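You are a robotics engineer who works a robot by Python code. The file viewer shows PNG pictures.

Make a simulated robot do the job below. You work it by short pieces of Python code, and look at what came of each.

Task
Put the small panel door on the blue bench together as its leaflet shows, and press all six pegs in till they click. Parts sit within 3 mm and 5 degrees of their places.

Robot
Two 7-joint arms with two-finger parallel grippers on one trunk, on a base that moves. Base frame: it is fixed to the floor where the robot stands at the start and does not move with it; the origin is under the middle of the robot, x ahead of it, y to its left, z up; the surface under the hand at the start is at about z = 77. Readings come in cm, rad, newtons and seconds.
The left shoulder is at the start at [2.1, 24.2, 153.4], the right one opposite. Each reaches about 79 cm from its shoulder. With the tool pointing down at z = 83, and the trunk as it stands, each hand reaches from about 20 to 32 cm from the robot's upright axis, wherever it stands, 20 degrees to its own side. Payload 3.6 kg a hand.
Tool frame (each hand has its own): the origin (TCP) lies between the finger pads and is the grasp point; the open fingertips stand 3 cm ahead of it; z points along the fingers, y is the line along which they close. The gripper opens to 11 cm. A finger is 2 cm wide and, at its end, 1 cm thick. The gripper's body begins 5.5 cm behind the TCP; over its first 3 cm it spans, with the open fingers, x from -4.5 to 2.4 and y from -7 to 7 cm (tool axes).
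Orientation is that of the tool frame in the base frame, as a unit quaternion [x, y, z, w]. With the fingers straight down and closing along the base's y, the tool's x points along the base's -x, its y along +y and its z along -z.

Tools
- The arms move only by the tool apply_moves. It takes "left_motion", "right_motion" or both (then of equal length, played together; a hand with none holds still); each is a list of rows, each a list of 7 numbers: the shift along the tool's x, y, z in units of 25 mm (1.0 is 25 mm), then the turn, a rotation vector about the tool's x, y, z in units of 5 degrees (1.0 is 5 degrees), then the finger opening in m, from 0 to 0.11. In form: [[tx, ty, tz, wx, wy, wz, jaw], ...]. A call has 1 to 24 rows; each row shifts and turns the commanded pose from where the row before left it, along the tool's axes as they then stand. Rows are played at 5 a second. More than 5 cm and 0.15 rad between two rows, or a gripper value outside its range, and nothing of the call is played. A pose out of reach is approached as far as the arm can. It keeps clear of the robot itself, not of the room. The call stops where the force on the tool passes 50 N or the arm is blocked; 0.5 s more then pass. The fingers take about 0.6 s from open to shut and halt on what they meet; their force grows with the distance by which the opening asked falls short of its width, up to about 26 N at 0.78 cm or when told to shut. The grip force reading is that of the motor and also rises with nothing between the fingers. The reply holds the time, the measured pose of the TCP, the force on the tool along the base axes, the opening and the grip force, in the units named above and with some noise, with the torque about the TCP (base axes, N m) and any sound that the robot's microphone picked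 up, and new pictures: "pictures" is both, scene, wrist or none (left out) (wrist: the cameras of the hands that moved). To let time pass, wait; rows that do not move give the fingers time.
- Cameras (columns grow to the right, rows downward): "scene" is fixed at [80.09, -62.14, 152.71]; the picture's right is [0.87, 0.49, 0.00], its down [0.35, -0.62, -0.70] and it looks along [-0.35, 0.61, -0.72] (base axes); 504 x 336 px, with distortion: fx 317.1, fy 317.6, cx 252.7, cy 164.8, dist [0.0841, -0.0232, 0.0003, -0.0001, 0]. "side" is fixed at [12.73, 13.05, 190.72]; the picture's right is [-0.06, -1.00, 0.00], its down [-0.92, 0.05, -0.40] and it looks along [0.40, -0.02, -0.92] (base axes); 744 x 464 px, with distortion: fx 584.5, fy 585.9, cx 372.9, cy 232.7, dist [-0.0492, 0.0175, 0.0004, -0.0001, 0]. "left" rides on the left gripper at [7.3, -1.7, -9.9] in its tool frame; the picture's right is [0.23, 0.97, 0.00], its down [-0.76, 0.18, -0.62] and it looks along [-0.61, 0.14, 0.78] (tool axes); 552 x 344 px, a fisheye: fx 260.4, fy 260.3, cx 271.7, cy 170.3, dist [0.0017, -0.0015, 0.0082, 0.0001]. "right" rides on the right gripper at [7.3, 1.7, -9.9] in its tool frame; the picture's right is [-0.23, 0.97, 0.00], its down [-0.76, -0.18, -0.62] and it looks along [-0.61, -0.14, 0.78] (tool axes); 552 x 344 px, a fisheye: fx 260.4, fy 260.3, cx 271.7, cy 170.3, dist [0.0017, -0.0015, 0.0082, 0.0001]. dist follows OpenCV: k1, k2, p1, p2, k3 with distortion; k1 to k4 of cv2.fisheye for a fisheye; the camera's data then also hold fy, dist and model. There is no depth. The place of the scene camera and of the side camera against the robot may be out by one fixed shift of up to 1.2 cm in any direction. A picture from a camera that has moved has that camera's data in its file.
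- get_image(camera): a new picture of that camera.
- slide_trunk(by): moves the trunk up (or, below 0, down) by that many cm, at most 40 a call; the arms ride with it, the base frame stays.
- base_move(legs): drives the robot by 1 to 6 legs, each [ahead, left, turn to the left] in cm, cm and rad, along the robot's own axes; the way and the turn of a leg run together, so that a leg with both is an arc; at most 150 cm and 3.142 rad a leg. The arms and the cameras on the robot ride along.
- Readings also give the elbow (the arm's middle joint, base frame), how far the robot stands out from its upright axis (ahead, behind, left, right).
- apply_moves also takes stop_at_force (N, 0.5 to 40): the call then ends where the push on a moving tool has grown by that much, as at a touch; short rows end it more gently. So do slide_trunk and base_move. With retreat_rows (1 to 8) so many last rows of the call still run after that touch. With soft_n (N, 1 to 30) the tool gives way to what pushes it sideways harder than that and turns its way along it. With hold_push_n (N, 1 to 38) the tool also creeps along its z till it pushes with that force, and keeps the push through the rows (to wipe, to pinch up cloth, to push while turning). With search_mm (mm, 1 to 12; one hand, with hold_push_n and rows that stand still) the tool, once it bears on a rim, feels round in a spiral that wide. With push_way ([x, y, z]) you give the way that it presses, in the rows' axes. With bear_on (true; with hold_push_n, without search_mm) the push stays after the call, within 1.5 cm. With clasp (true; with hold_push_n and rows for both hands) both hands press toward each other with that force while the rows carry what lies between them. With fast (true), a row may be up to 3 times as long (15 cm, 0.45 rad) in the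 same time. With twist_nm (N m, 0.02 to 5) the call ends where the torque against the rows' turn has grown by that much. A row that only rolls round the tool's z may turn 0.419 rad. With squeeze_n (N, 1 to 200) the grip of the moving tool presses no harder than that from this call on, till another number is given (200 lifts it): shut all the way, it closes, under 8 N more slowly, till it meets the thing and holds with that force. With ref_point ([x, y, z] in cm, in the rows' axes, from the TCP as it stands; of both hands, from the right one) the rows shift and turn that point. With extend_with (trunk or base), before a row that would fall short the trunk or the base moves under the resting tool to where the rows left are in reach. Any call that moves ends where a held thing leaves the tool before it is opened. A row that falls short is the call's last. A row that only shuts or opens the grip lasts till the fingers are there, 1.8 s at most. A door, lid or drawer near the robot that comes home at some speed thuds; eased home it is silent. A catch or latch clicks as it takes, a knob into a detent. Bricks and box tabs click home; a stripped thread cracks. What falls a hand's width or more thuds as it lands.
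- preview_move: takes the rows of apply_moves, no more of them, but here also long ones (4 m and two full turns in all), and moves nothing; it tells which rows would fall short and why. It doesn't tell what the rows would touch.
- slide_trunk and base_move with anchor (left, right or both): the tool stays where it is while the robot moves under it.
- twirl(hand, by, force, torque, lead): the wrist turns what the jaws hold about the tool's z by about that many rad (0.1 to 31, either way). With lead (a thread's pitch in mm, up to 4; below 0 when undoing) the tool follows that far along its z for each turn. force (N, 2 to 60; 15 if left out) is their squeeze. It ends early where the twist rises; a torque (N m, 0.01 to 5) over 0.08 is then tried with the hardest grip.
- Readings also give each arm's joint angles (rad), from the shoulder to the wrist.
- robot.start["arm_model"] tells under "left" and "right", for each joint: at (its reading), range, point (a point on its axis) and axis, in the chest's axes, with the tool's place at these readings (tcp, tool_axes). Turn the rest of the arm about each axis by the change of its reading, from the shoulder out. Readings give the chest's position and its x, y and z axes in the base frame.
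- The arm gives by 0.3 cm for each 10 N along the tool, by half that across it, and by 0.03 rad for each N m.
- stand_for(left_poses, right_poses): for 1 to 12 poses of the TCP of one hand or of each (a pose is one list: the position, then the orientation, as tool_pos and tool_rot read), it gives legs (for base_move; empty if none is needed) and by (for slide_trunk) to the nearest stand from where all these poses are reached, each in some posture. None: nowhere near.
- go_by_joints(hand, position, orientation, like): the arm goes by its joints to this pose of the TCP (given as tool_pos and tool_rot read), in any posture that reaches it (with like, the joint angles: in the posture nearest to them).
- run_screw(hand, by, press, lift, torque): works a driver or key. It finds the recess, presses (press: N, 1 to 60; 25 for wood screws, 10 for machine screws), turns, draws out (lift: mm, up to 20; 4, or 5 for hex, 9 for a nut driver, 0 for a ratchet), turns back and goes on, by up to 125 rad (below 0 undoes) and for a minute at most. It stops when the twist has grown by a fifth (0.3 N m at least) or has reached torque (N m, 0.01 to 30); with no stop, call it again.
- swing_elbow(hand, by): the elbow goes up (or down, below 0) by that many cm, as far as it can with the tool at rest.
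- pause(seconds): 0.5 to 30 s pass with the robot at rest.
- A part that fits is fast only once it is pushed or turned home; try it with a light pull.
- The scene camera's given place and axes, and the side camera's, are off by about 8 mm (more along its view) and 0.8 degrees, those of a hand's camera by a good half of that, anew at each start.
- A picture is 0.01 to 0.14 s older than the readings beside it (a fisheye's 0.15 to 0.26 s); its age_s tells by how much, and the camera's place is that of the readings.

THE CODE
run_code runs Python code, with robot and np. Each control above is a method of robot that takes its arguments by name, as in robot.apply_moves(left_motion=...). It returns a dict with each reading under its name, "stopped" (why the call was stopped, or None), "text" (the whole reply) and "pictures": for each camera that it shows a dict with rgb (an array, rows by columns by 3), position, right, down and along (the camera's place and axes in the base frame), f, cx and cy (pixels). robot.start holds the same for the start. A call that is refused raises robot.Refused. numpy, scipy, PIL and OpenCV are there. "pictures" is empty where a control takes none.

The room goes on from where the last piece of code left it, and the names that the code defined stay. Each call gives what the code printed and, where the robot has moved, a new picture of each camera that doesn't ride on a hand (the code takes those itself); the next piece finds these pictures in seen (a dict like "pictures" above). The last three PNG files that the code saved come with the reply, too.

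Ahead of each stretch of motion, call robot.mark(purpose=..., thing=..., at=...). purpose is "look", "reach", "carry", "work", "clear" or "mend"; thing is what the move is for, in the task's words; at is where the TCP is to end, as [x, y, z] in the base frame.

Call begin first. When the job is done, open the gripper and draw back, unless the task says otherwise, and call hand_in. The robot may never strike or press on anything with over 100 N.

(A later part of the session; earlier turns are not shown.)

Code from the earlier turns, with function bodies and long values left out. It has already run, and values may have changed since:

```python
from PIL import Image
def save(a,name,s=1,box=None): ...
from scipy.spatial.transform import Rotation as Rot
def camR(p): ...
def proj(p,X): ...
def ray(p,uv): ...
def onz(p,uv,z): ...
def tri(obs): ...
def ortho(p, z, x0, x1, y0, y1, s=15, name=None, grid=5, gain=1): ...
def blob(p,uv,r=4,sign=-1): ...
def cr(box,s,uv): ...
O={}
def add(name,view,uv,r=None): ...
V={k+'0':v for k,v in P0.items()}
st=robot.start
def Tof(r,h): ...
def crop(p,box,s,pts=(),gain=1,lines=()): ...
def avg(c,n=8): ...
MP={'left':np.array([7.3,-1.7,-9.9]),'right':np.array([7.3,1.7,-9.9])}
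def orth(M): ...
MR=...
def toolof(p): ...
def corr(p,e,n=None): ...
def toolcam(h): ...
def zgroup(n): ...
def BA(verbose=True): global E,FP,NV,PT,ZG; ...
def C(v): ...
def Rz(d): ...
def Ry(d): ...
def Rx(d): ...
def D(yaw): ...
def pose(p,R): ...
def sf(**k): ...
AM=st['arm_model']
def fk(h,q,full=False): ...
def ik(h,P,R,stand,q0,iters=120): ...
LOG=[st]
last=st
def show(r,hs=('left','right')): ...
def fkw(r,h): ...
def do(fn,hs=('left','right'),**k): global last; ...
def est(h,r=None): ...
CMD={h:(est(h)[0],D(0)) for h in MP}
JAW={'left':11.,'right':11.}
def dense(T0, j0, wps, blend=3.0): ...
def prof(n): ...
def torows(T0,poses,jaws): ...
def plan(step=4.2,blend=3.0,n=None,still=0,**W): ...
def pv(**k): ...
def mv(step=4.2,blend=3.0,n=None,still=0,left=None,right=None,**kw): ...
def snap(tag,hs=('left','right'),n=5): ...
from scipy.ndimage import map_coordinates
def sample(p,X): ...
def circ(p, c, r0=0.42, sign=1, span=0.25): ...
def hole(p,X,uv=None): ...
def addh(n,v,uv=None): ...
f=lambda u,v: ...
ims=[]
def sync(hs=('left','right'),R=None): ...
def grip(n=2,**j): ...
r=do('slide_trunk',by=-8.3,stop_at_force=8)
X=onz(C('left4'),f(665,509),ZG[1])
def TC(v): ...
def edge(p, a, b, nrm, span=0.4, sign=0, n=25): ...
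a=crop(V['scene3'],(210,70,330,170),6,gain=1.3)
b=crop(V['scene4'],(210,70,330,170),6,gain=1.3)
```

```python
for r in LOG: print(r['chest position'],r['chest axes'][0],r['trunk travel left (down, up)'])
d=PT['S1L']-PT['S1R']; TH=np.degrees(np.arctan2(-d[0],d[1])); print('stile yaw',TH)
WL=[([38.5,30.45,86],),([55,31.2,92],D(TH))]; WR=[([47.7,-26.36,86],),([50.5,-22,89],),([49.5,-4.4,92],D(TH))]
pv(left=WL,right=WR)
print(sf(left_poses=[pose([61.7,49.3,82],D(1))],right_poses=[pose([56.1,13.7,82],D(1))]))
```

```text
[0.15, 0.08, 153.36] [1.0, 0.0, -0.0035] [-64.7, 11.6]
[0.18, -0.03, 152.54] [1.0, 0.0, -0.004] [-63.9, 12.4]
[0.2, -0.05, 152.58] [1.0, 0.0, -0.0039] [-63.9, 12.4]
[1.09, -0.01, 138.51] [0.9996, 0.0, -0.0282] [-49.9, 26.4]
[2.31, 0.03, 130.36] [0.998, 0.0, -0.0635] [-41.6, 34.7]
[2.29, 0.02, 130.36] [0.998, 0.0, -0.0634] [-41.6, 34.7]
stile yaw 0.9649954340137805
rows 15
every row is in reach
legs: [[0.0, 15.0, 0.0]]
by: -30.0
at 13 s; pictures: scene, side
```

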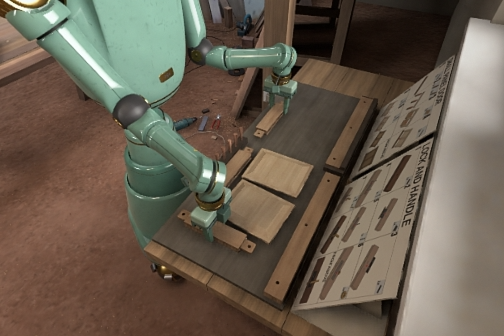

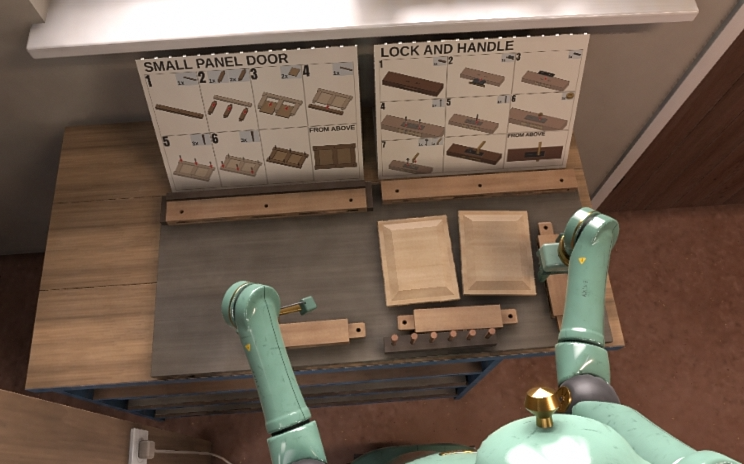

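```python
ZGRIP={'left':82.02,'right':82.06}
robot.mark(purpose='carry',thing='end rails',at=[57.5,49.2,82.1])
r=mv(left=WL,right=WR)
if not r['stopped']:
    do('base_move',legs=[[2,18,0]]); sync()
snap('5')
Image.fromarray(np.vstack([crop(V[v],(0,0,552,260),2.6) for v in('left5','right5')])).save('a.png')
```

```text
t 17.1 stopped: None | base [-0.18, -0.12, -0.005] chest z 130.09
  left [54.88 31.02 92.  ] fk [54.81 31.02 91.94] ypr [ 1.1  0.  -0.2] F [-0.2, -0.3, -1.0] T [0.0, -0.06, -0.01] open 4.45 25.6 q [0.754, 0.204, -0.101, 1.084, 1.009, -2.203, 0.794] elb [25.98, 30.25, 108.21]
  right [49.62 -4.52 91.94] fk [49.55 -4.47 91.92] ypr [0.9 0.1 0. ] F [0.5, -0.5, -2.0] T [-0.04, 0.04, -0.03] open 4.44 25.5 q [0.644, -0.269, -0.288, 1.194, 2.239, 2.304, 2.656] elb [23.0, -15.19, 106.62]
   left joints allow a turn about the tool's z of : [3.84, -3.142]
   right joints allow a turn about the tool's z of : [0.0, -5.934]
    left cmd [55.  31.2 92. ] read-cmd [-0.12 -0.18  0.  ]
    right cmd [49.5 -4.4 92. ] read-cmd [ 0.12 -0.12 -0.06]
t 19.9 stopped: None | base [1.94, 17.84, 0.003] chest z 130.18
  left [56.71 48.88 92.03] fk [56.85 48.84 92.09] ypr [ 1.1  0.1 -0.2] F [0.2, -0.1, -0.5] T [0.01, -0.09, 0.02] open 4.45 25.6 q [0.756, 0.204, -0.103, 1.082, 1.007, -2.203, 0.792] elb [27.95, 48.0, 108.29]
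  right [51.65 13.52 91.96] fk [51.52 13.42 92.03] ypr [0.9 0.  0. ] F [0.4, 0.0, -0.8] T [0.02, -0.01, 0.03] open 4.44 26.4 q [0.663, -0.216, -0.374, 1.194, 2.34, 2.306, 2.719] elb [25.68, 1.66, 106.65]
left5 cam [56.83 49.02 91.99] [ 1.2   0.06 -0.21] read [56.71 48.88 92.03] [ 1.15  0.12 -0.23] fk [56.85 48.84 92.09] [ 1.12  0.07 -0.08]
right5 cam [51.56 13.54 91.76] [ 0.87  0.15 -0.01] read [51.65 13.52 91.96] [0.92 0.   0.  ] fk [51.52 13.42 92.03] [0.92 0.12 0.02]
at 20 s; pictures: scene, side, a.png
```

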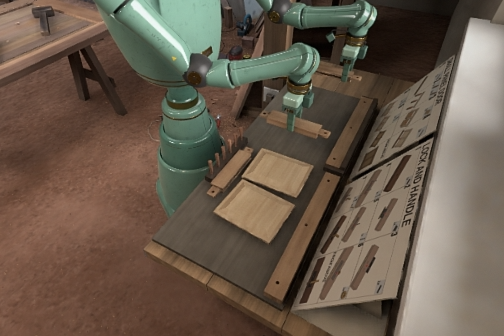

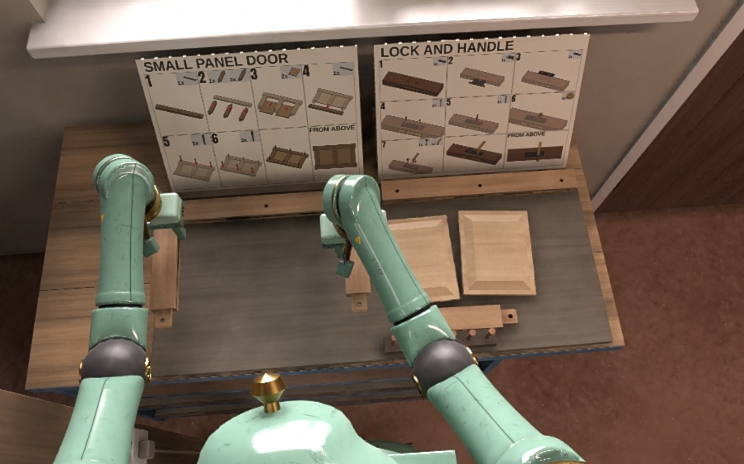

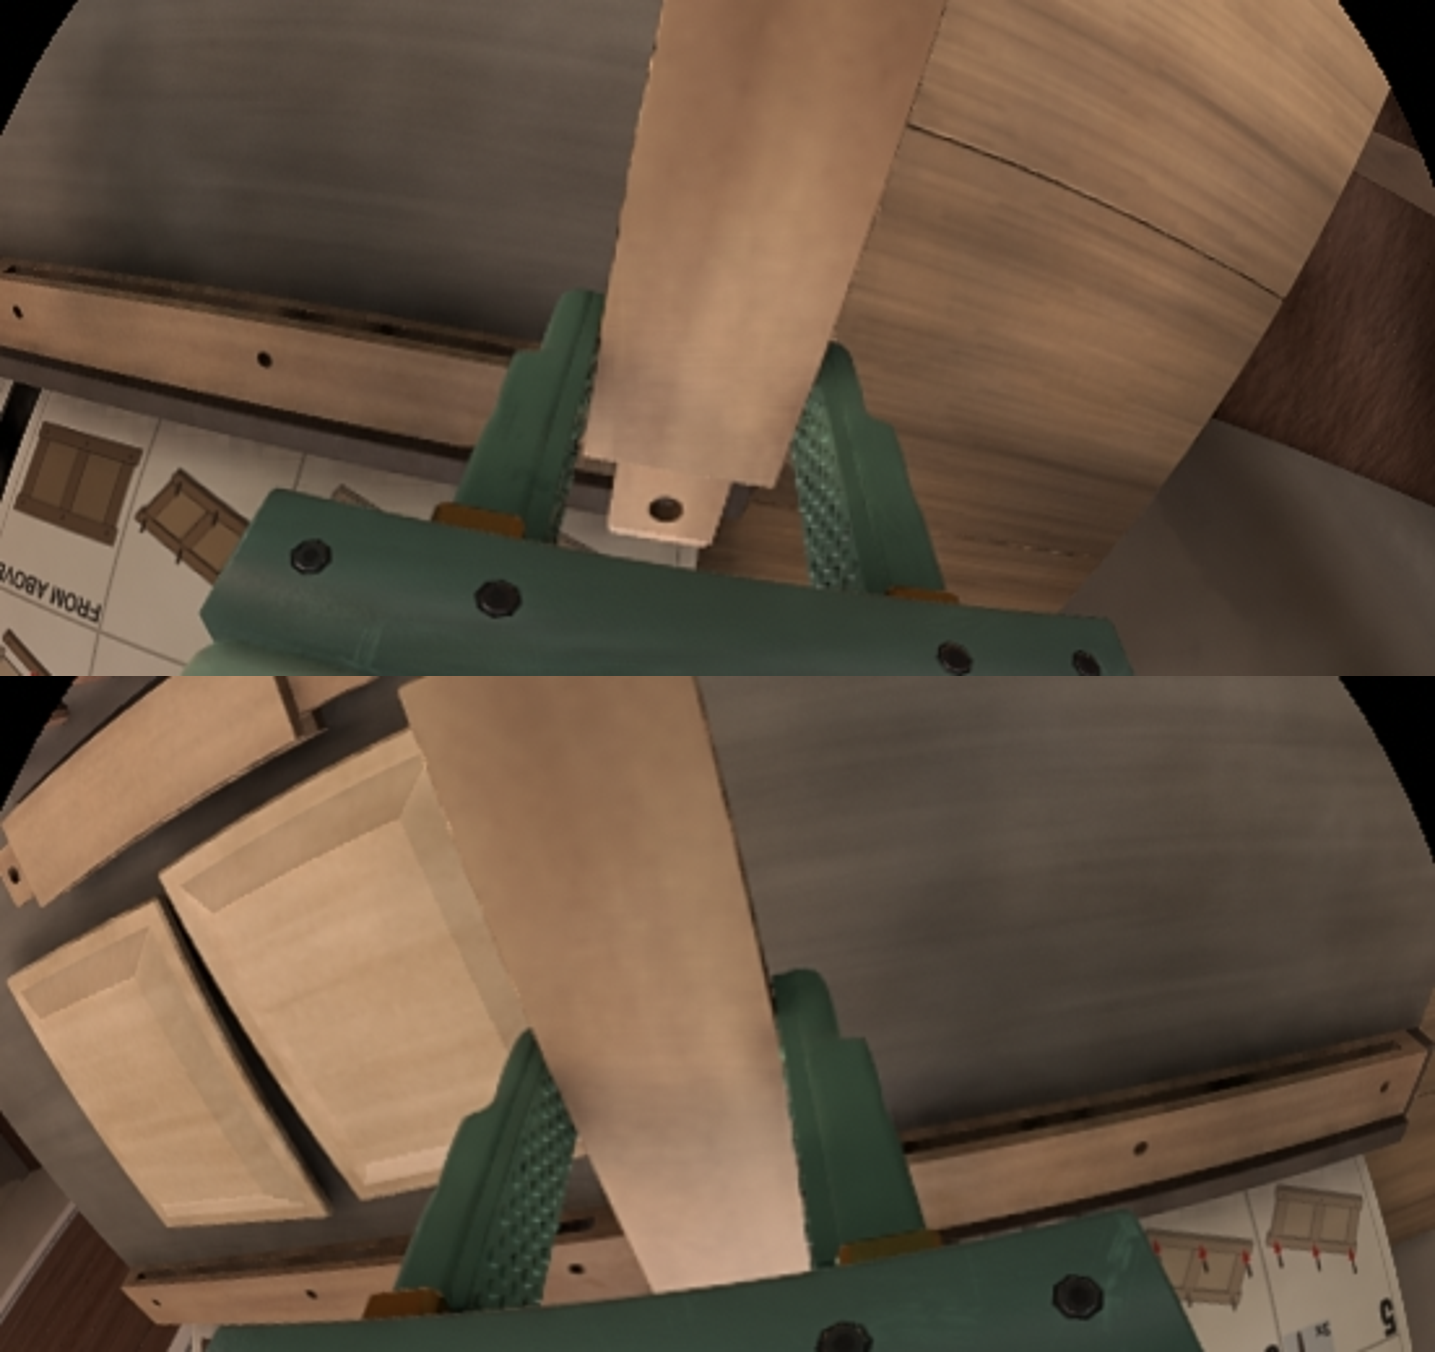

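```python
for n,v,uv in [('S1M','left5',(264,359)),('S1R','left5',(17,312)),('S1M','right5',(1141,1148)),('S1L','right5',(1385,1086)),('S2L','right5',(576,1268)),('S2M','right5',(312,1294)),('S2R','right5',(157,1302)),('BR','right5',(13,877))]: addh(n,v,f(*uv))
for n,v,uv in [('P1NR','right5',(160,878)),('P1FR','right5',(361,1198)),('P2NR','right5',(8,980)),('P2FR','right5',(168,1226)),('P2NR','right4',(880,842)),('P2NL','right4',(1414,852)),('P1FR','right4',(1283,1280))]:
    print(n,v,(f(*uv)-proj(C(v),PT[n])).round(1)); add(n,v,f(*uv))
BA()
```

```text
S1M left5 [-1.4 -0.7] 0.39 0.012
S1R left5 [-0.9 -0.7] 0.37 0.026
S1M right5 [-0.6  0.8] 0.39 0.017
S1L right5 [-0.1  1.1] 0 0
S2L right5 [-0.8  0.4] 0.36 0.018
S2M right5 [-0.2  0.3] 0.37 0.025
S2R right5 [0.2 0.3] 0 0
BR right5 [-0.   1.2] 0.42 0.021
P1NR right5 [0.1 1.7]
P1FR right5 [-1.1  0.6]
P2NR right5 [0.6 0.5]
P2FR right5 [0.4 0.5]
P2NR right4 [3.8 0.9]
P2NL right4 [1.  0.6]
P1FR right4 [ 0.6 -0. ]
cost 45.46319906740953 202
scene [-0.57 -0.08  0.35] [-0.02  0.07  0.19] +- [0.28 0.29 0.23] [0.15 0.16 0.14]
side [ 0.23  0.02 -0.65] [-0.73  0.31  0.16] +- [0.36 0.41 0.21] [0.2  0.17 0.08]
left [ 0.19 -0.05 -0.73] [-0.03 -0.14 -0.2 ] +- [0.04 0.1  0.16] [0.13 0.11 0.09]
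right [ 0.86 -0.34  0.25] [ 0.03 -0.57  0.02] +- [0.03 0.1  0.16] [0.12 0.09 0.08]
z [80.92 80.25 80.11 86.24] [0.19 0.19 0.19 0.25] finger [ 0.95 -0.07  3.01] [0.02 0.05 0.16]
left0 [ 0.04 -0.02  0.02] [ 0.     -0.      0.0014]
right0 [0.08 0.06 0.  ] [-0.0003 -0.0014  0.0012]
left2 [ 0.03 -0.06  0.03] [-0.0004 -0.0005 -0.0032]
right2 [-0.02  0.04 -0.1 ] [ 0.0003  0.0013 -0.    ]
left3 [-0.06 -0.01  0.01] [0.0004 0.0002 0.0003]
right3 [-0.01 -0.01  0.  ] [-0.001   0.0002 -0.0003]
right4 [-0.03 -0.1   0.02] [ 0.0005 -0.0002  0.0001]
left5 [0.04 0.03 0.01] [-0.0001 -0.0003  0.0008]
right5 [-0.06  0.06 -0.01] [-0.0012  0.0004 -0.0005]
S1L [65.78 49.22 80.92] [0.1  0.1  0.19] maxres 0.3
S1M [66.07 31.56 80.92] [0.08 0.07 0.19] maxres 0.2
S1R [66.34 13.82 80.92] [0.08 0.06 0.19] maxres 0.2
S2L [67.92  3.96 80.92] [0.09 0.06 0.19] maxres 1.0
S2M [ 68.17 -13.75  80.92] [0.1  0.06 0.19] maxres 0.2
S2R [ 68.39 -31.45  80.92] [0.11 0.07 0.19] maxres 0.3
AL [38.26 40.49 80.24] [0.07 0.08 0.19] maxres 0.2
BL [39.82  4.68 80.24] [0.07 0.06 0.19] maxres 0.1
BR [ 39.8  -16.09  80.25] [0.08 0.07 0.19] maxres 0.1
CF [ 57.99 -26.2   80.24] [0.09 0.06 0.19] maxres 0.2
CN [ 37.26 -26.51  80.25] [0.09 0.09 0.19] maxres 0.0
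P1FL [61.46  8.55 80.11] [0.09 0.08 0.19] maxres 0.7
P1FR [62.02 -5.75 80.12] [0.09 0.07 0.19] maxres 1.0
P1NR [44.03 -6.69 80.1 ] [0.07 0.06 0.19] maxres 0.6
P2FL [62.86 -8.54 80.11] [0.11 0.08 0.19] maxres 1.0
P2FR [ 61.96 -23.04  80.11] [0.11 0.09 0.19] maxres 0.3
P2NL [44.84 -7.48 80.11] [0.07 0.06 0.19] maxres 0.9
P2NR [ 43.91 -21.89  80.1 ] [0.08 0.06 0.19] maxres 1.2
G1 [35.63  7.17 86.24] [0.09 0.08 0.25] maxres 0.3
G2 [35.68  3.59 86.24] [0.09 0.09 0.25] maxres 0.1
G3 [35.66  0.   86.23] [0.09 0.1  0.25] maxres 0.2
G4 [35.7  -3.57 86.24] [0.1  0.12 0.25] maxres 0.0
G5 [35.68 -7.14 86.24] [0.1  0.13 0.25] maxres 0.1
G6 [ 35.72 -10.71  86.24] [0.1  0.14 0.25] maxres 0.2
AR [38.56 19.76 80.25] [0.07 0.06 0.19] maxres 0.1
P1NL [43.41  7.89 80.1 ] [0.08 0.08 0.19] maxres 0.3
at 20 s; pictures: none, as the robot has not moved
```

```python
TH=0.92; U=Rz(TH)[:,0]; Wv=Rz(TH)[:,1]
HL=np.array([65.82,49.27,0]); HM=np.array([66.1,31.55,0]); HR=np.array([66.39,13.80,0]); Z=np.array([0,0,1.])
robot.mark(purpose='carry',thing='end rails',at=[58,49.2,82.1])
r=do('slide_trunk',by=-8); sync()
print(CMD)
FL=HL-4.1*U+0.0*Wv+Z*(ZGRIP['left']+0.04); FR=HR-10.4*U+0.01*Wv+Z*(ZGRIP['right']+0.04)
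pv(left=[(FL-3.6*U,D(TH-0.4)),(FL+0.3*U,)],right=[(FR-3.6*U,D(TH)),(FR+0.3*U,)],blend=0)
```

```text
t 21.5 stopped: None | base [1.94, 17.82, 0.003] chest z 122.14
  left [57.   48.95 84.2 ] fk [56.83 48.88 84.14] ypr [ 1.1  0.  -0.2] F [0.0, 0.7, -1.1] T [-0.01, -0.06, -0.01] open 4.45 26.1 q [0.745, 0.033, 0.19, 1.215, 0.773, -2.327, 0.682] elb [28.85, 43.78, 98.44]
  right [51.48 13.54 83.99] fk [51.56 13.4  84.11] ypr [ 0.9  0.1 -0.1] F [0.0, -0.2, -1.9] T [0.03, 0.03, -0.01] open 4.44 26.0 q [0.665, -0.187, -0.421, 1.302, 2.306, 2.395, 2.693] elb [26.17, 1.08, 97.5]
{'left': (array([56.86675148, 48.96322192, 84.15197372]), array([[-9.99798965e-01, -2.00391029e-02, -6.81191912e-04],
       [-2.00371063e-02,  9.99795256e-01, -2.82131292e-03],
       [ 7.37589022e-04, -2.80709663e-03, -9.99995788e-01]])), 'right': (array([51.52956247, 13.49602256, 84.03050361]), array([[-0.99987057, -0.01577383, -0.00316669],
       [-0.01576909,  0.99987451, -0.00151529],
       [ 0.00319019, -0.00146516, -0.99999384]]))}
rows 2
every row is in reach
at 21 s; pictures: scene, side
```

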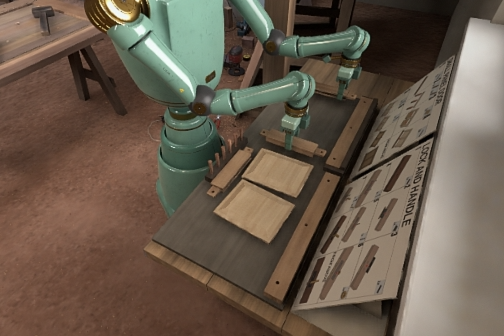

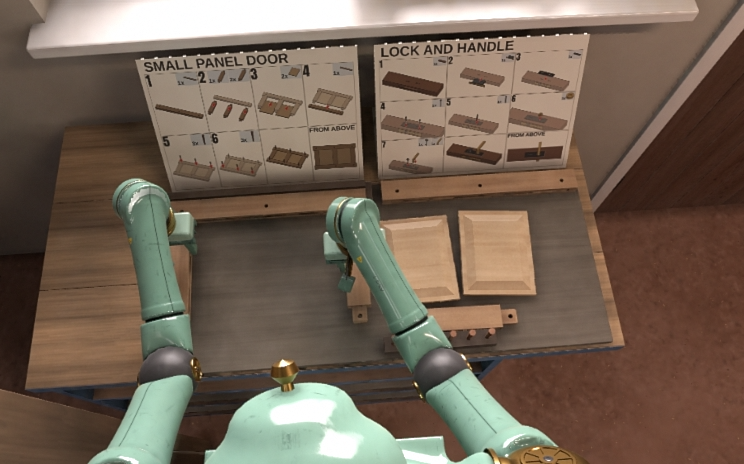

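```python
r=mv(left=[(FL-3.6*U,D(TH-0.55))],right=[(FR-3.6*U,D(TH))],n=5,still=2)
snap('6')
Image.fromarray(np.vstack([crop(V[v],(0,0,552,260),2.6) for v in('left6','right6')])).save('a.png')
Image.fromarray(crop(V['left6'],(130,120,400,240),5.5,gain=1.4,lines=[proj(C('left6'),np.array([HL-1.9*U+s*Wv+Z*z for s in np.linspace(-1.45,1.45,5)])) for z in(80.9,80.2,79.4)])).save('b.png')
```

```text
t 22.9 stopped: None | base [1.94, 17.82, 0.003] chest z 122.14
  left [58.15 49.19 82.13] fk [58.1  49.03 82.05] ypr [ 0.7  0.1 -0.1] F [-0.1, -0.3, 1.5] T [0.05, 0.0, 0.0] open 4.45 26.0 q [0.78, 0.079, 0.124, 1.07, 0.74, -2.161, 0.616] elb [29.77, 44.89, 99.33]
  right [52.37 13.58 82.08] fk [52.36 13.55 82.16] ypr [ 0.9 -0.   0.1] F [-0.2, 0.6, 2.6] T [-0.08, 0.1, 0.04] open 4.44 26.6 q [0.663, -0.232, -0.353, 1.208, 2.327, 2.255, 2.733] elb [26.4, 1.96, 97.42]
   left_mean force : [-0.21, -1.24, 0.96]
   right_mean force : [0.08, 0.05, 1.94]
   left joints allow a turn about the tool's z of : [3.84, -3.142]
   right joints allow a turn about the tool's z of : [0.175, -6.109]
    left cmd [58.12 49.15 82.06] read-cmd [0.03 0.04 0.07]
    right cmd [52.39 13.59 82.1 ] read-cmd [-0.02 -0.01 -0.02]
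left6 cam [58.02 49.16 82.09] [ 0.76  0.21 -0.19] read [58.15 49.19 82.13] [ 0.69  0.12 -0.11] fk [58.1  49.03 82.05] [ 0.66  0.16 -0.12]
right6 cam [52.34 13.68 82.02] [0.94 0.05 0.07] read [52.37 13.58 82.08] [ 0.92 -0.    0.11] fk [52.36 13.55 82.16] [0.93 0.11 0.09]
at 23 s; pictures: scene, side, a.png, b.png
```

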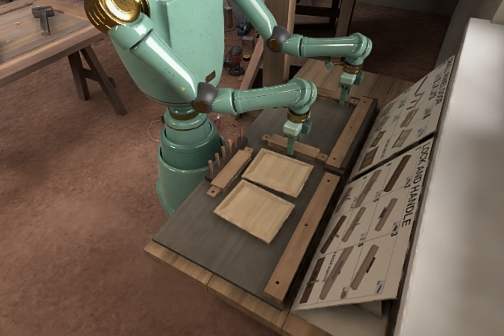

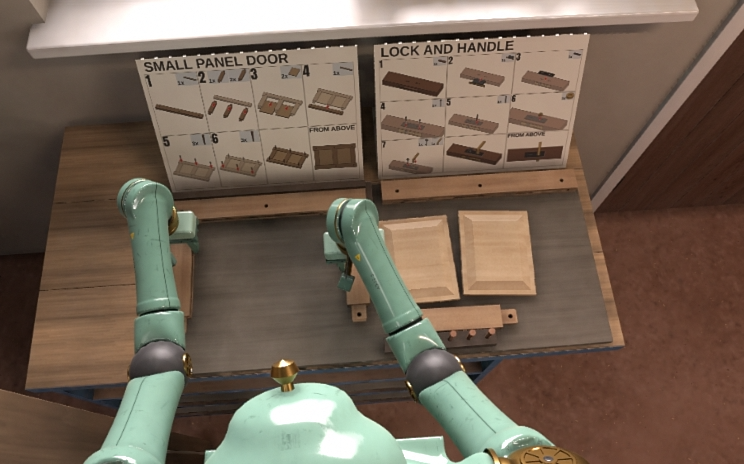

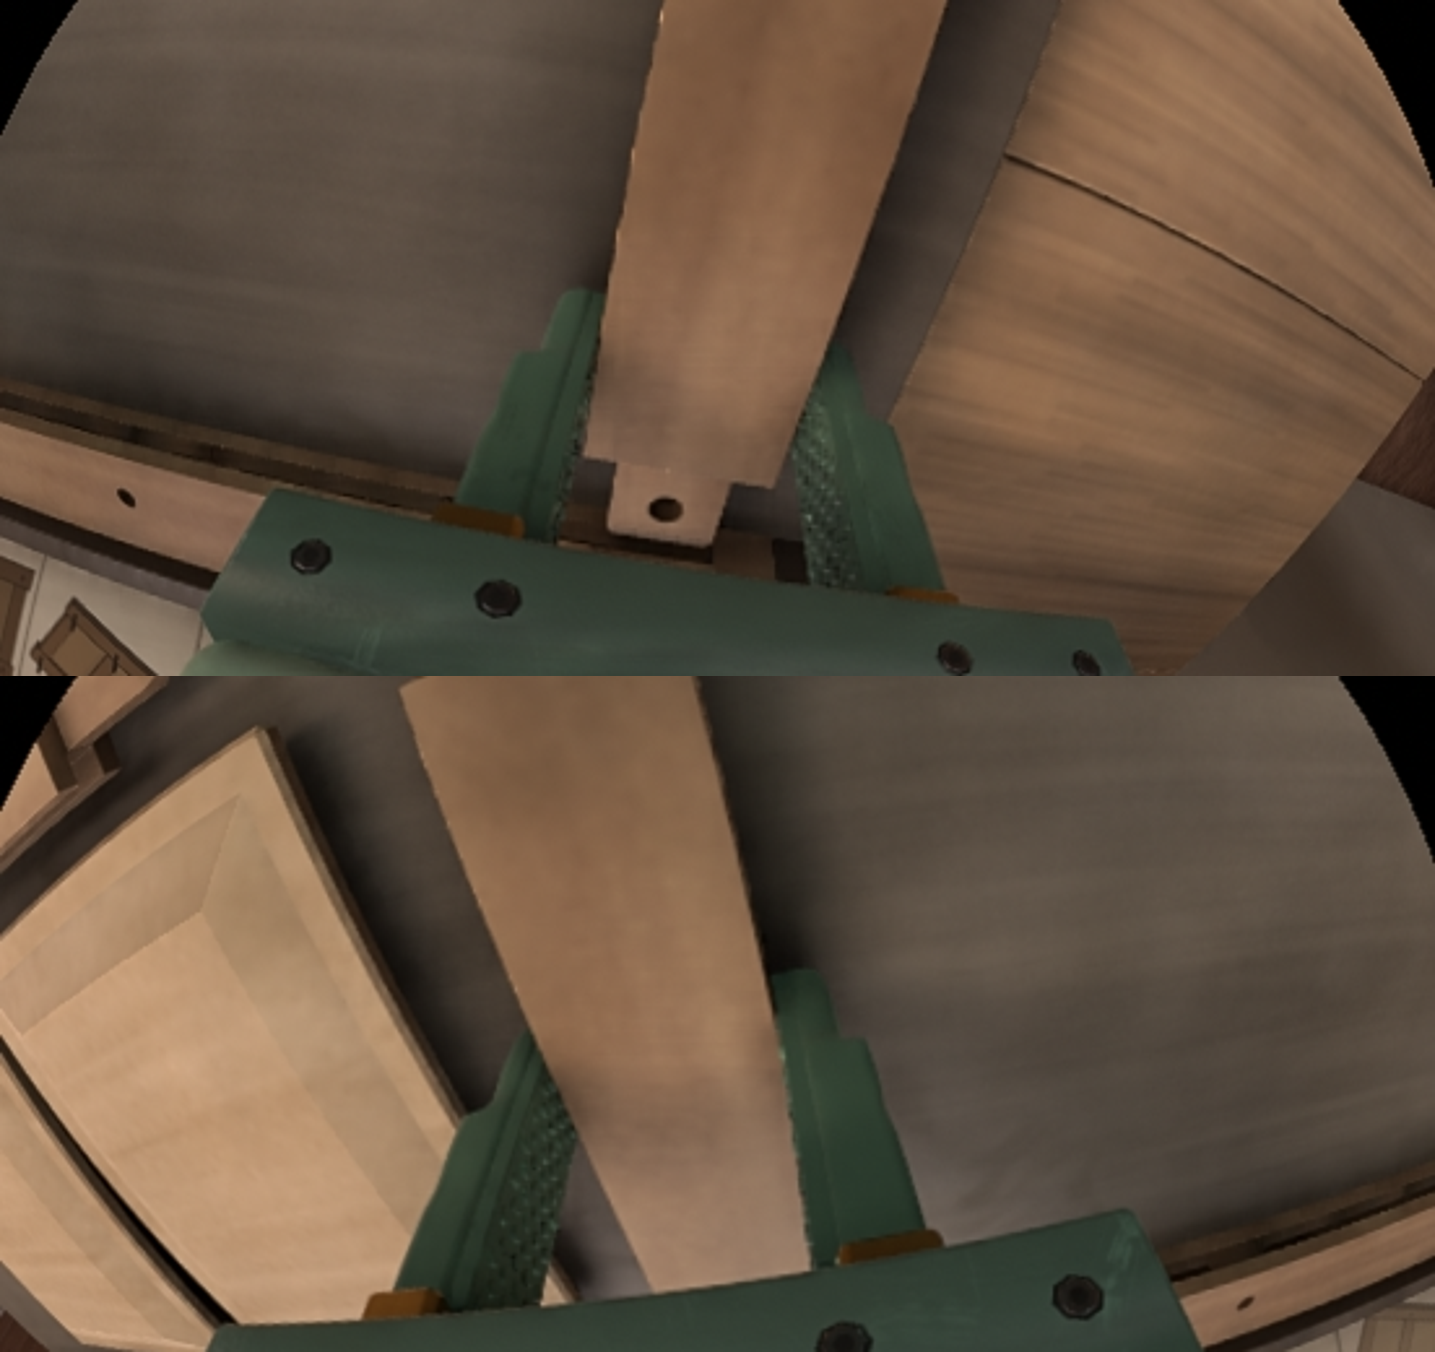

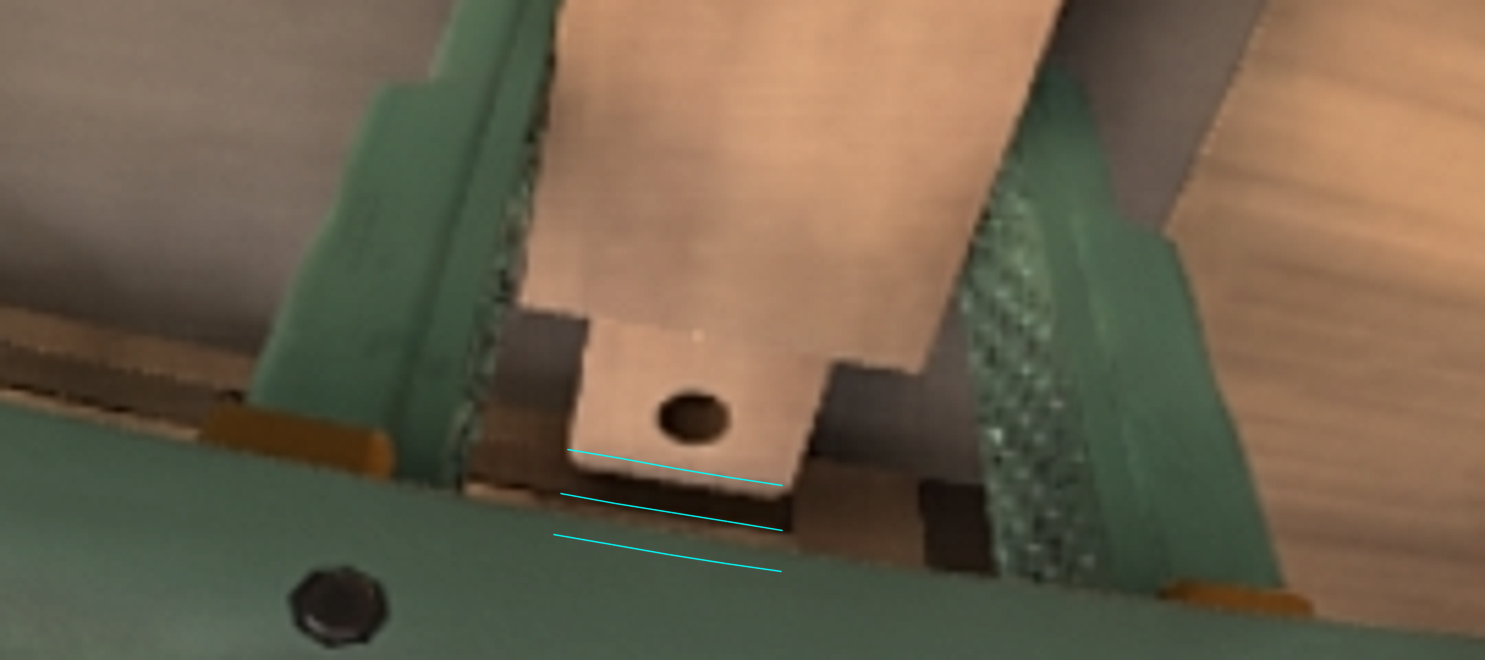

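```python
robot.mark(purpose='work',thing='end rails into the first stile',at=[float(x) for x in FL])
r=mv(left=[(FL-0.2*U+0.04*Z,)],right=[(FR-0.2*U+0.06*Z,)],n=12,still=2,stop_at_force=10)
```

```text
t 25.9 stopped: None | base [1.95, 17.82, 0.003] chest z 122.13
  left [61.51 49.28 82.07] fk [61.47 49.21 82.07] ypr [0.3 0.1 0. ] F [-0.4, 3.2, 2.2] T [0.02, -0.13, 0.1] open 4.45 25.9 q [0.935, 0.115, 0.049, 0.789, 0.688, -1.97, 0.538] elb [32.94, 45.9, 102.95]
  right [55.87 13.7  82.19] fk [55.8  13.6  82.19] ypr [ 1.  -0.   0.2] F [-0.2, 0.7, -2.0] T [-0.03, 0.08, 0.08] open 4.44 26.0 q [0.784, -0.283, -0.251, 0.991, 2.365, 2.105, 2.77] elb [28.82, 3.24, 100.57]
   left_mean force : [-1.15, 2.13, 2.18]
   right_mean force : [0.3, 0.64, -1.68]
   left joints allow a turn about the tool's z of : [3.665, -2.793]
   right joints allow a turn about the tool's z of : [0.175, -5.934]
    left cmd [61.52 49.2  82.1 ] read-cmd [-0.01  0.08 -0.03]
    right cmd [55.79 13.64 82.16] read-cmd [0.08 0.06 0.03]
at 26 s; pictures: scene, side
```

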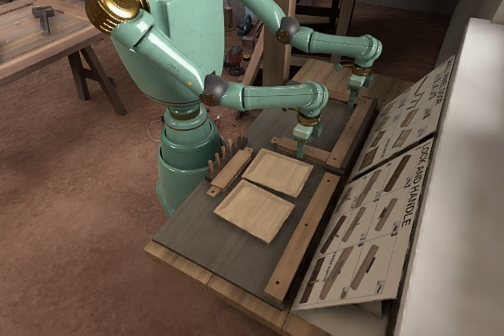

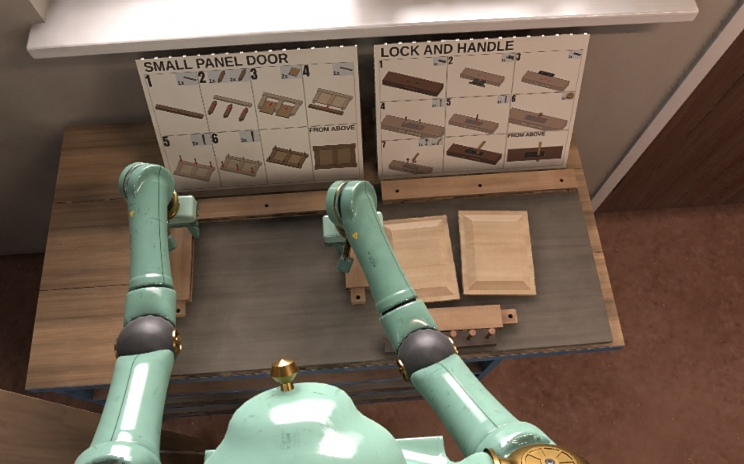

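```python
r=mv(left=[(CMD['left'][0]+0.7*U+0.06*Wv+0.04*Z,)],right=[(CMD['right'][0]+0.7*U+0.03*Wv,)],n=7,still=2,stop_at_force=14)
print(r['text'])
snap('7')
Image.fromarray(np.vstack([crop(V[v],(0,0,552,260),2.6) for v in('left7','right7')])).save('a.png')
```

```text
t 27.9 stopped: None | base [1.93, 17.82, 0.003] chest z 122.13
  left [61.91 49.26 82.02] fk [61.74 49.31 82.02] ypr [0.5 0.2 0.1] F [-8.5, 1.8, 2.2] T [0.03, 0.03, 0.15] open 4.45 26.0 q [0.972, 0.12, 0.031, 0.714, 0.674, -1.923, 0.518] elb [33.29, 45.77, 103.98]
  right [56.25 13.75 82.11] fk [56.06 13.68 82.14] ypr [1.  0.1 0.2] F [-10.6, -1.8, 2.0] T [0.01, 0.03, 0.02] open 4.44 26.2 q [0.806, -0.291, -0.23, 0.946, 2.374, 2.073, 2.78] elb [29.1, 3.33, 100.77]
   left_mean force : [-8.23, 1.24, 1.99]
   right_mean force : [-10.31, -1.22, 1.8]
   left joints allow a turn about the tool's z of : [3.665, -2.793]
   right joints allow a turn about the tool's z of : [0.175, -5.934]
    left cmd [62.22 49.27 82.14] read-cmd [-0.31 -0.01 -0.12]
    right cmd [56.49 13.68 82.16] read-cmd [-0.24  0.07 -0.05]
time: 27.9
left_tool_pos: [61.91, 49.26, 82.02]
left_tool_rot: [-0.004, 1.0, 0.001, -0.002]
left_contact_force: [-8.5, 1.8, 2.2]
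left_mean force: [-8.23, 1.24, 1.99]
left_ft_torque: [0.03, 0.03, 0.15]
left_opening: 4.45
left_grasp_force: 26.0
left_joint angles: [0.972, 0.12, 0.031, 0.714, 0.674, -1.923, 0.518]
left_elbow: [33.29, 45.77, 103.98]
right_tool_pos: [56.25, 13.75, 82.11]
right_tool_rot: [-0.009, 1.0, 0.002, -0.001]
right_contact_force: [-10.6, -1.8, 2.0]
right_mean force: [-10.31, -1.22, 1.8]
right_ft_torque: [0.01, 0.03, 0.02]
right_opening: 4.44
right_grasp_force: 26.2
right_joint angles: [0.806, -0.291, -0.23, 0.946, 2.374, 2.073, 2.78]
right_elbow: [29.1, 3.33, 100.77]
left joints allow a turn about the tool's z of: [3.665, -2.793]
right joints allow a turn about the tool's z of: [0.175, -5.934]
trunk travel left (down, up): [-33.5, 42.8]
robot x, y, heading: [1.93, 17.82, 0.003]
stands out: [65.6, 29.0, 37.2, 30.8]
chest position: [5.99, 17.93, 122.13]
chest axes: [[0.9932, 0.0, -0.1164], [0.0, 1.0, 0.0], [0.1164, 0.0, 0.9932]]
left7 cam [61.83 49.36 82.02] [0.45 0.24 0.04] read [61.91 49.26 82.02] [0.46 0.23 0.12] fk [61.74 49.31 82.02] [0.4  0.29 0.13]
right7 cam [56.11 13.71 82.12] [0.86 0.18 0.22] read [56.25 13.75 82.11] [1.03 0.11 0.23] fk [56.06 13.68 82.14] [0.85 0.09 0.28]
at 28 s; pictures: scene, side, a.png
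```

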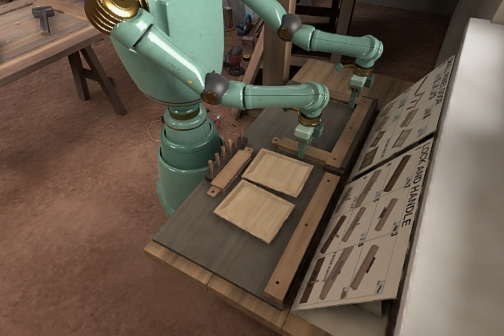

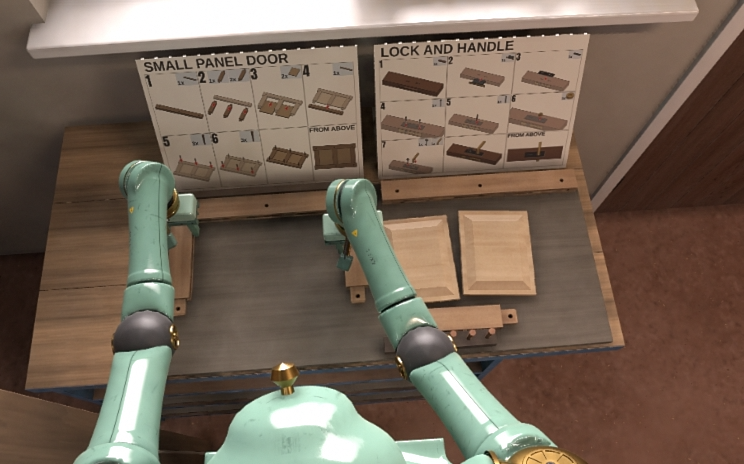

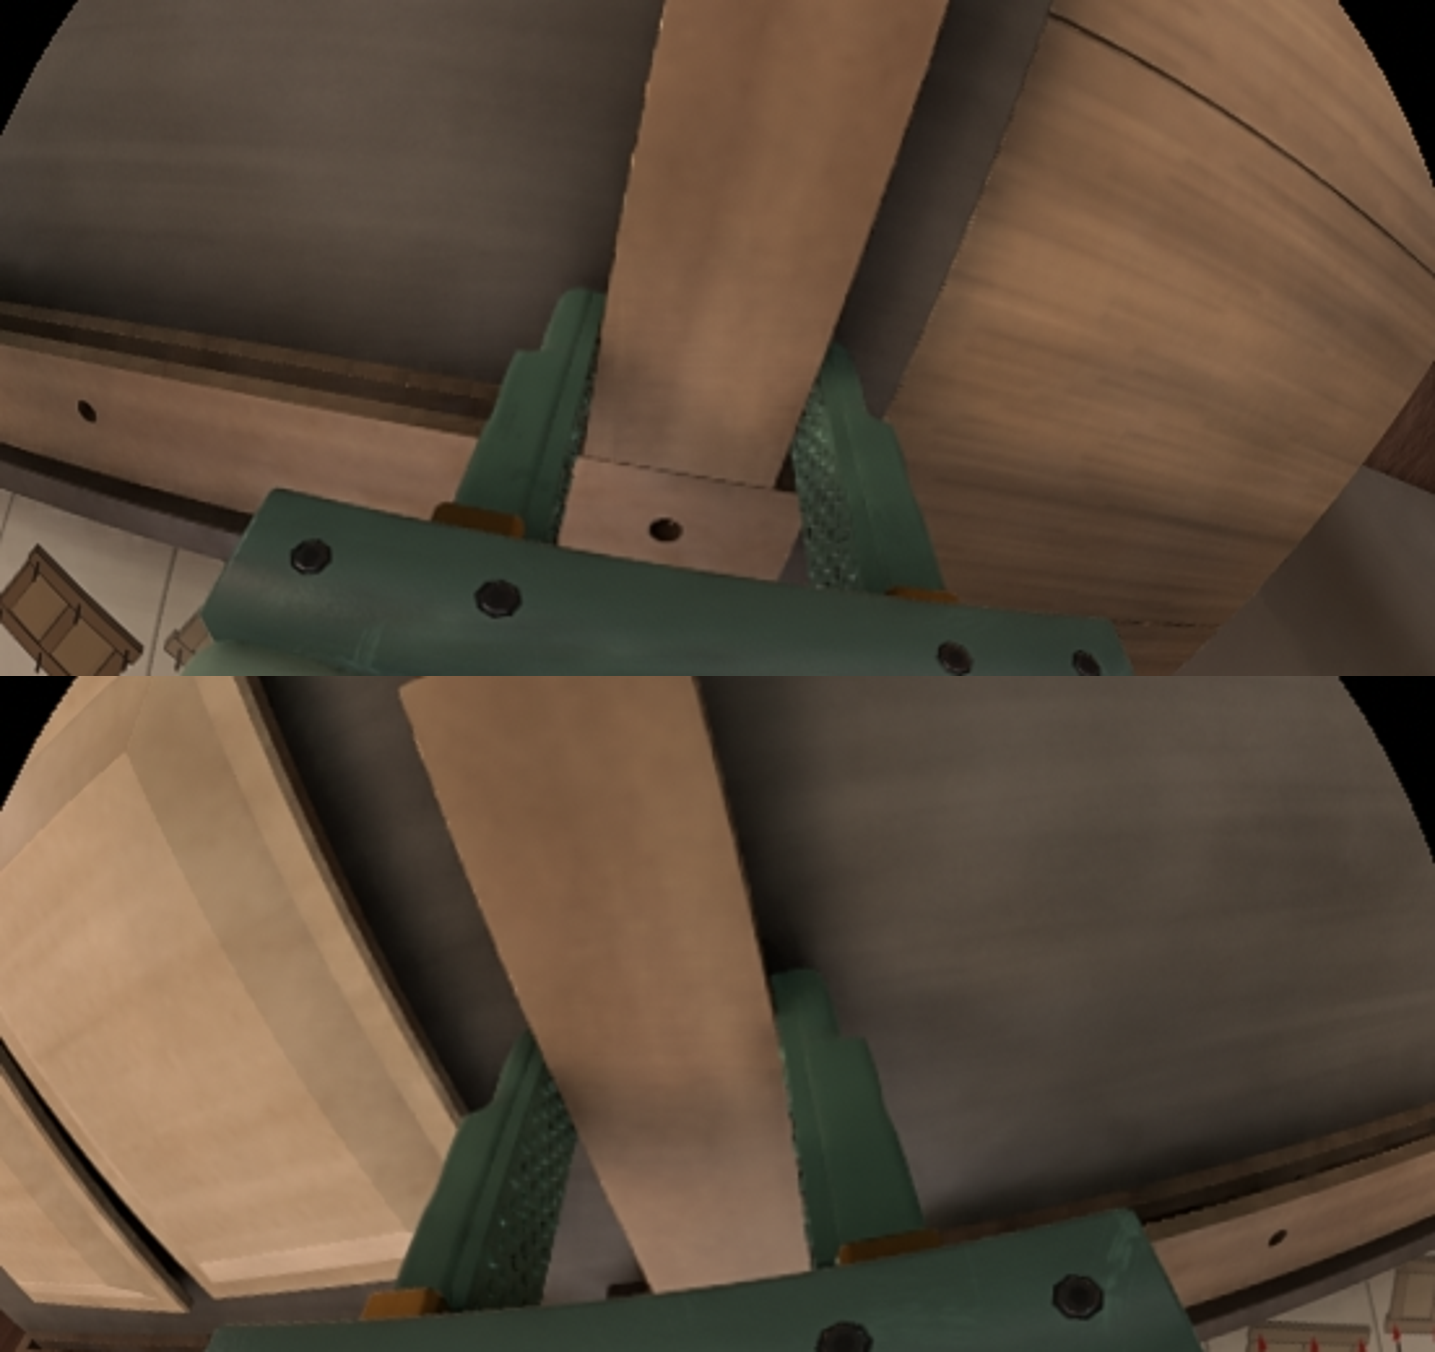

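```python
def chest(stand):
    x,y,hd,zc=stand; t=1.48e-6*(164.96-zc)**3
    return np.array([x,y,zc])+Rz(hd)@[0.25+33*t,0,0],Rz(hd)@Ry(np.degrees(t))
def ik2(h,P,R,stand,q0,q3=None):
    pc,Rc=chest(stand); Pc=Rc.T@(np.array(P,float)-pc); Rg=Rc.T@R
    lo,hi=np.array(AM[h]['range']).T; q=np.array(q0,float)
    if q3 is not None: q[2]=q3
    for it in range(40):
        p,Rt,ax,pt=fk(h,q,True); M=Rg@Rt.T; e=np.r_[(Pc-p)/30,Rot.from_matrix(M).as_rotvec()]
        if np.linalg.norm(e)<5e-4: break
        J=np.vstack([np.cross(ax,p-pt).T/30,ax.T])
        if q3 is not None: J[:,2]=0
        dq=J.T@np.linalg.solve(J@J.T+0.001*np.eye(6),e); dq*=min(1,0.5/max(np.abs(dq).max(),1e-9)); q=np.clip(q+dq,lo+0.02,hi-0.02)
    return q,30*np.linalg.norm(e),[Rc@pt[i]+pc for i in(1,3,5)],pt[3]
def segd(a,b,c,d):
    s=np.linspace(0,1,20)[:,None]; A=a+s*(b-a); B=c+s*(d-c); return np.linalg.norm(A[:,None]-B[None],axis=2).min()
def opts(h,P,yaw,stand,other=None):
    q0=np.array([0.7,0,0,1.2,0.7,-2.2,0.6+np.radians(yaw-stand[2])]) if h=='left' else np.array([0.7,0,0,1.2,2.3,2.2,2.6-np.radians(yaw-stand[2])])
    out=[]
    for q3 in (0.6,0.3,0,-0.3,-0.6,-0.9,-1.2,-1.5):
        q,e,(sh,el,wr),elc=ik2(h,P,D(yaw),stand,np.clip(q0,-2.9,2.9),q3)
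        if e<0.1:
            s='q3 %.1f q2 %.2f q4 %.2f q5 %.2f q6 %.2f q7 %.2f el %s elc %s'%(q3,q[1],q[3],q[4],q[5],q[6],el.round(0),elc.round(0))
            if other is not None: s+=' clr %.1f'%segd(el,wr,np.array(other,float),np.array(other,float)+[0,0,19])
            out.append(s)
    print(h,P,yaw,stand); print('\n'.join('    '+s for s in out) or '    none')
opts('right',[39.8,-13.7,82],270,(2,18,0,122))
opts('right',[47.9,31.3,82],180,(2,18,0,122))
opts('right',[47.9,31.3,82],180,(2,18,15,122))
for s in [(2,-3,15,118),(2,-5,20,118),(2,-5,10,112)]:
    opts('right',[62.8,1.4,82],182,s,[42.7,0.6,82]); opts('left',[42.7,0.6,82],2,s)
```

```text
right [39.8, -13.7, 82] 270 (2, 18, 0, 122)
    q3 0.0 q2 0.33 q4 1.94 q5 2.45 q6 2.58 q7 -2.49 el [ 12. -16.  92.] elc [ 10. -34. -29.]
right [47.9, 31.3, 82] 180 (2, 18, 0, 122)
    none
right [47.9, 31.3, 82] 180 (2, 18, 15, 122)
    q3 -0.6 q2 -0.21 q4 1.19 q5 2.52 q6 2.23 q7 0.12 el [30.  9. 98.] elc [ 23. -16. -22.]
right [62.8, 1.4, 82] 182 (2, -3, 15, 118)
    q3 0.3 q2 -0.38 q4 0.89 q5 1.96 q6 2.07 q7 -0.46 el [ 35.  -8. 100.] elc [ 28. -13. -14.] clr 5.8
    q3 0.0 q2 -0.25 q4 0.89 q5 2.23 q6 2.15 q7 -0.36 el [ 37. -11.  99.] elc [ 29. -16. -14.] clr 7.8
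    q3 -0.3 q2 -0.11 q4 0.89 q5 2.55 q6 2.15 q7 -0.21 el [ 38. -14.  99.] elc [ 29. -20. -14.] clr 9.9
left [42.7, 0.6, 82] 2 (2, -3, 15, 118)
    q3 -0.9 q2 -0.20 q4 1.47 q5 1.35 q6 -2.54 q7 1.79 el [22. 19. 93.] elc [ 23.  16. -22.]
    q3 -1.2 q2 -0.06 q4 1.47 q5 1.54 q6 -2.26 q7 1.86 el [26. 24. 97.] elc [ 28.  20. -17.]
    q3 -1.5 q2 -0.00 q4 1.47 q5 1.66 q6 -1.93 q7 1.85 el [ 30.  26. 102.] elc [ 31.  21. -11.]
right [62.8, 1.4, 82] 182 (2, -5, 20, 118)
    q3 0.3 q2 -0.34 q4 1.00 q5 1.94 q6 2.15 q7 -0.48 el [36. -8. 99.] elc [ 28. -15. -15.] clr 6.0
    q3 0.0 q2 -0.19 q4 1.00 q5 2.21 q6 2.23 q7 -0.37 el [ 37. -12.  98.] elc [ 28. -18. -16.] clr 8.4
    q3 -0.3 q2 -0.04 q4 1.00 q5 2.55 q6 2.22 q7 -0.20 el [ 39. -15.  98.] elc [ 29. -22. -16.] clr 10.8
left [42.7, 0.6, 82] 2 (2, -5, 20, 118)
    q3 -0.9 q2 -0.24 q4 1.42 q5 1.30 q6 -2.51 q7 1.68 el [20. 17. 93.] elc [ 23.  14. -21.]
    q3 -1.2 q2 -0.11 q4 1.42 q5 1.51 q6 -2.24 q7 1.76 el [24. 22. 97.] elc [ 27.  18. -17.]
    q3 -1.5 q2 -0.05 q4 1.42 q5 1.66 q6 -1.92 q7 1.75 el [ 27.  25. 102.] elc [ 31.  20. -11.]
right [62.8, 1.4, 82] 182 (2, -5, 10, 112)
    q3 -0.3 q2 -0.26 q4 0.93 q5 2.34 q6 2.37 q7 -0.34 el [ 39. -14.  96.] elc [ 30. -15. -10.] clr 10.3
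    q3 -0.6 q2 -0.13 q4 0.93 q5 2.74 q6 2.30 q7 -0.13 el [ 41. -17.  96.] elc [ 31. -19.  -9.] clr 12.4
left [42.7, 0.6, 82] 2 (2, -5, 10, 112)
    q3 -1.2 q2 0.13 q4 1.79 q5 1.90 q6 -2.47 q7 2.24 el [32. 26. 93.] elc [ 31.  25. -13.]
    q3 -1.5 q2 0.19 q4 1.79 q5 1.87 q6 -2.02 q7 2.10 el [ 35.  28. 100.] elc [33. 27. -5.]
at 28 s; pictures: none, as the robot has not moved
```

```python
opts('left',[39.8,-13.7,82.2],-90,(2,-7,0,122))
opts('left',[39.8,-13.7,91],-90,(2,-7,0,122))
opts('left',[47.9,31.3,82.2],-179,(2,-7,0,122))
opts('left',[53.6,-7,81.8],-93,(2,-7,0,122))
opts('left',[61,-7.3,84],-90,(2,-7,0,122))
opts('right',[53,-23.5,81.8],87,(2,-7,0,122))
robot.mark(purpose='clear',thing='end rails',at=[60,49,88])
r=mv(left=[(CMD['left'][0]-0.35*U,None,6.2)],right=[(CMD['right'][0]-0.35*U,None,6.0)],n=2,still=1)
WL=[([61,49.2,87],),([39.8,11.3,91],D(-90),5.5)]; WR=[([56,13.7,87],),([53,-7,91],D(87),4)]
pv(left=WL,right=WR)
```

```text
left [39.8, -13.7, 82.2] -90 (2, -7, 0, 122)
    q3 -0.9 q2 -0.18 q4 1.45 q5 1.15 q6 -2.38 q7 0.29 el [23.  9. 95.] elc [ 20.  16. -24.]
    q3 -1.2 q2 -0.05 q4 1.45 q5 1.39 q6 -2.17 q7 0.42 el [29. 13. 99.] elc [ 25.  20. -21.]
    q3 -1.5 q2 0.01 q4 1.45 q5 1.54 q6 -1.88 q7 0.46 el [ 33.  14. 103.] elc [ 29.  21. -15.]
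left [39.8, -13.7, 91] -90 (2, -7, 0, 122)
    q3 -1.2 q2 -0.04 q4 1.61 q5 1.78 q6 -2.44 q7 0.75 el [ 32.  13. 103.] elc [ 28.  20. -16.]
    q3 -1.5 q2 0.03 q4 1.61 q5 1.82 q6 -2.01 q7 0.65 el [ 37.  15. 109.] elc [32. 22. -9.]
left [47.9, 31.3, 82.2] -179 (2, -7, 0, 122)
    q3 0.6 q2 -0.10 q4 1.55 q5 0.55 q6 -2.40 q7 -2.84 el [24. 16. 95.] elc [ 21.  23. -25.]
    q3 0.3 q2 0.14 q4 1.55 q5 1.01 q6 -2.50 q7 -2.46 el [21. 22. 94.] elc [ 18.  29. -26.]
    q3 0.0 q2 0.42 q4 1.55 q5 1.30 q6 -2.37 q7 -2.25 el [20. 30. 96.] elc [ 16.  37. -25.]
    q3 -0.3 q2 0.67 q4 1.55 q5 1.45 q6 -2.12 q7 -2.17 el [19. 36. 99.] elc [ 16.  43. -21.]
    q3 -0.6 q2 0.84 q4 1.55 q5 1.54 q6 -1.89 q7 -2.15 el [ 20.  39. 103.] elc [ 16.  46. -17.]
    q3 -0.9 q2 0.96 q4 1.55 q5 1.61 q6 -1.70 q7 -2.15 el [ 21.  41. 107.] elc [ 17.  48. -13.]
    q3 -1.2 q2 1.02 q4 1.55 q5 1.65 q6 -1.54 q7 -2.16 el [ 23.  42. 110.] elc [ 18.  49. -10.]
    q3 -1.5 q2 1.04 q4 1.55 q5 1.70 q6 -1.40 q7 -2.18 el [ 24.  43. 113.] elc [19. 50. -7.]
left [53.6, -7, 81.8] -93 (2, -7, 0, 122)
    q3 -0.3 q2 -0.35 q4 0.98 q5 0.62 q6 -2.09 q7 -0.47 el [ 28.   6. 100.] elc [ 24.  13. -19.]
    q3 -0.6 q2 -0.21 q4 0.98 q5 0.94 q6 -2.07 q7 -0.31 el [ 30.   9. 100.] elc [ 26.  16. -19.]
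    q3 -0.9 q2 -0.09 q4 0.98 q5 1.21 q6 -1.97 q7 -0.20 el [ 32.  12. 102.] elc [ 28.  19. -17.]
    q3 -1.2 q2 -0.01 q4 0.98 q5 1.43 q6 -1.82 q7 -0.15 el [ 34.  14. 105.] elc [ 30.  21. -14.]
    q3 -1.5 q2 0.02 q4 0.98 q5 1.63 q6 -1.63 q7 -0.14 el [ 36.  15. 108.] elc [ 31.  22. -11.]
left [61, -7.3, 84] -90 (2, -7, 0, 122)
    none
right [53, -23.5, 81.8] 87 (2, -7, 0, 122)
    q3 0.0 q2 -0.19 q4 1.37 q5 2.10 q6 2.33 q7 0.80 el [ 25. -25.  96.] elc [ 21. -18. -24.]
    q3 -0.3 q2 0.03 q4 1.37 q5 2.46 q6 2.33 q7 1.06 el [ 26. -31.  96.] elc [ 22. -24. -24.]
t 29.0 stopped: None | base [1.95, 17.83, 0.003] chest z 122.11
  left [61.91 49.17 82.1 ] fk [61.97 49.26 82.02] ypr [0.6 0.3 0.1] F [0.3, 0.8, 0.3] T [0.03, 0.02, 0.02] open 6.21 0.0 q [0.962, 0.117, 0.038, 0.738, 0.679, -1.941, 0.527] elb [33.42, 45.71, 103.39]
  right [56.23 13.55 82.12] fk [56.32 13.66 82.05] ypr [0.9 0.1 0.2] F [0.2, 0.6, -0.4] T [-0.01, 0.0, -0.02] open 5.98 0.1 q [0.801, -0.29, -0.232, 0.956, 2.368, 2.08, 2.777] elb [29.2, 3.4, 100.67]
   left joints allow a turn about the tool's z of : [3.665, -2.793]
   right joints allow a turn about the tool's z of : [0.175, -5.934]
    left cmd [61.87 49.27 82.14] read-cmd [ 0.04 -0.1  -0.04]
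    right cmd [56.14 13.68 82.16] read-cmd [ 0.09 -0.13 -0.04]
rows 15
every row is in reach
at 29 s; pictures: scene, side
```

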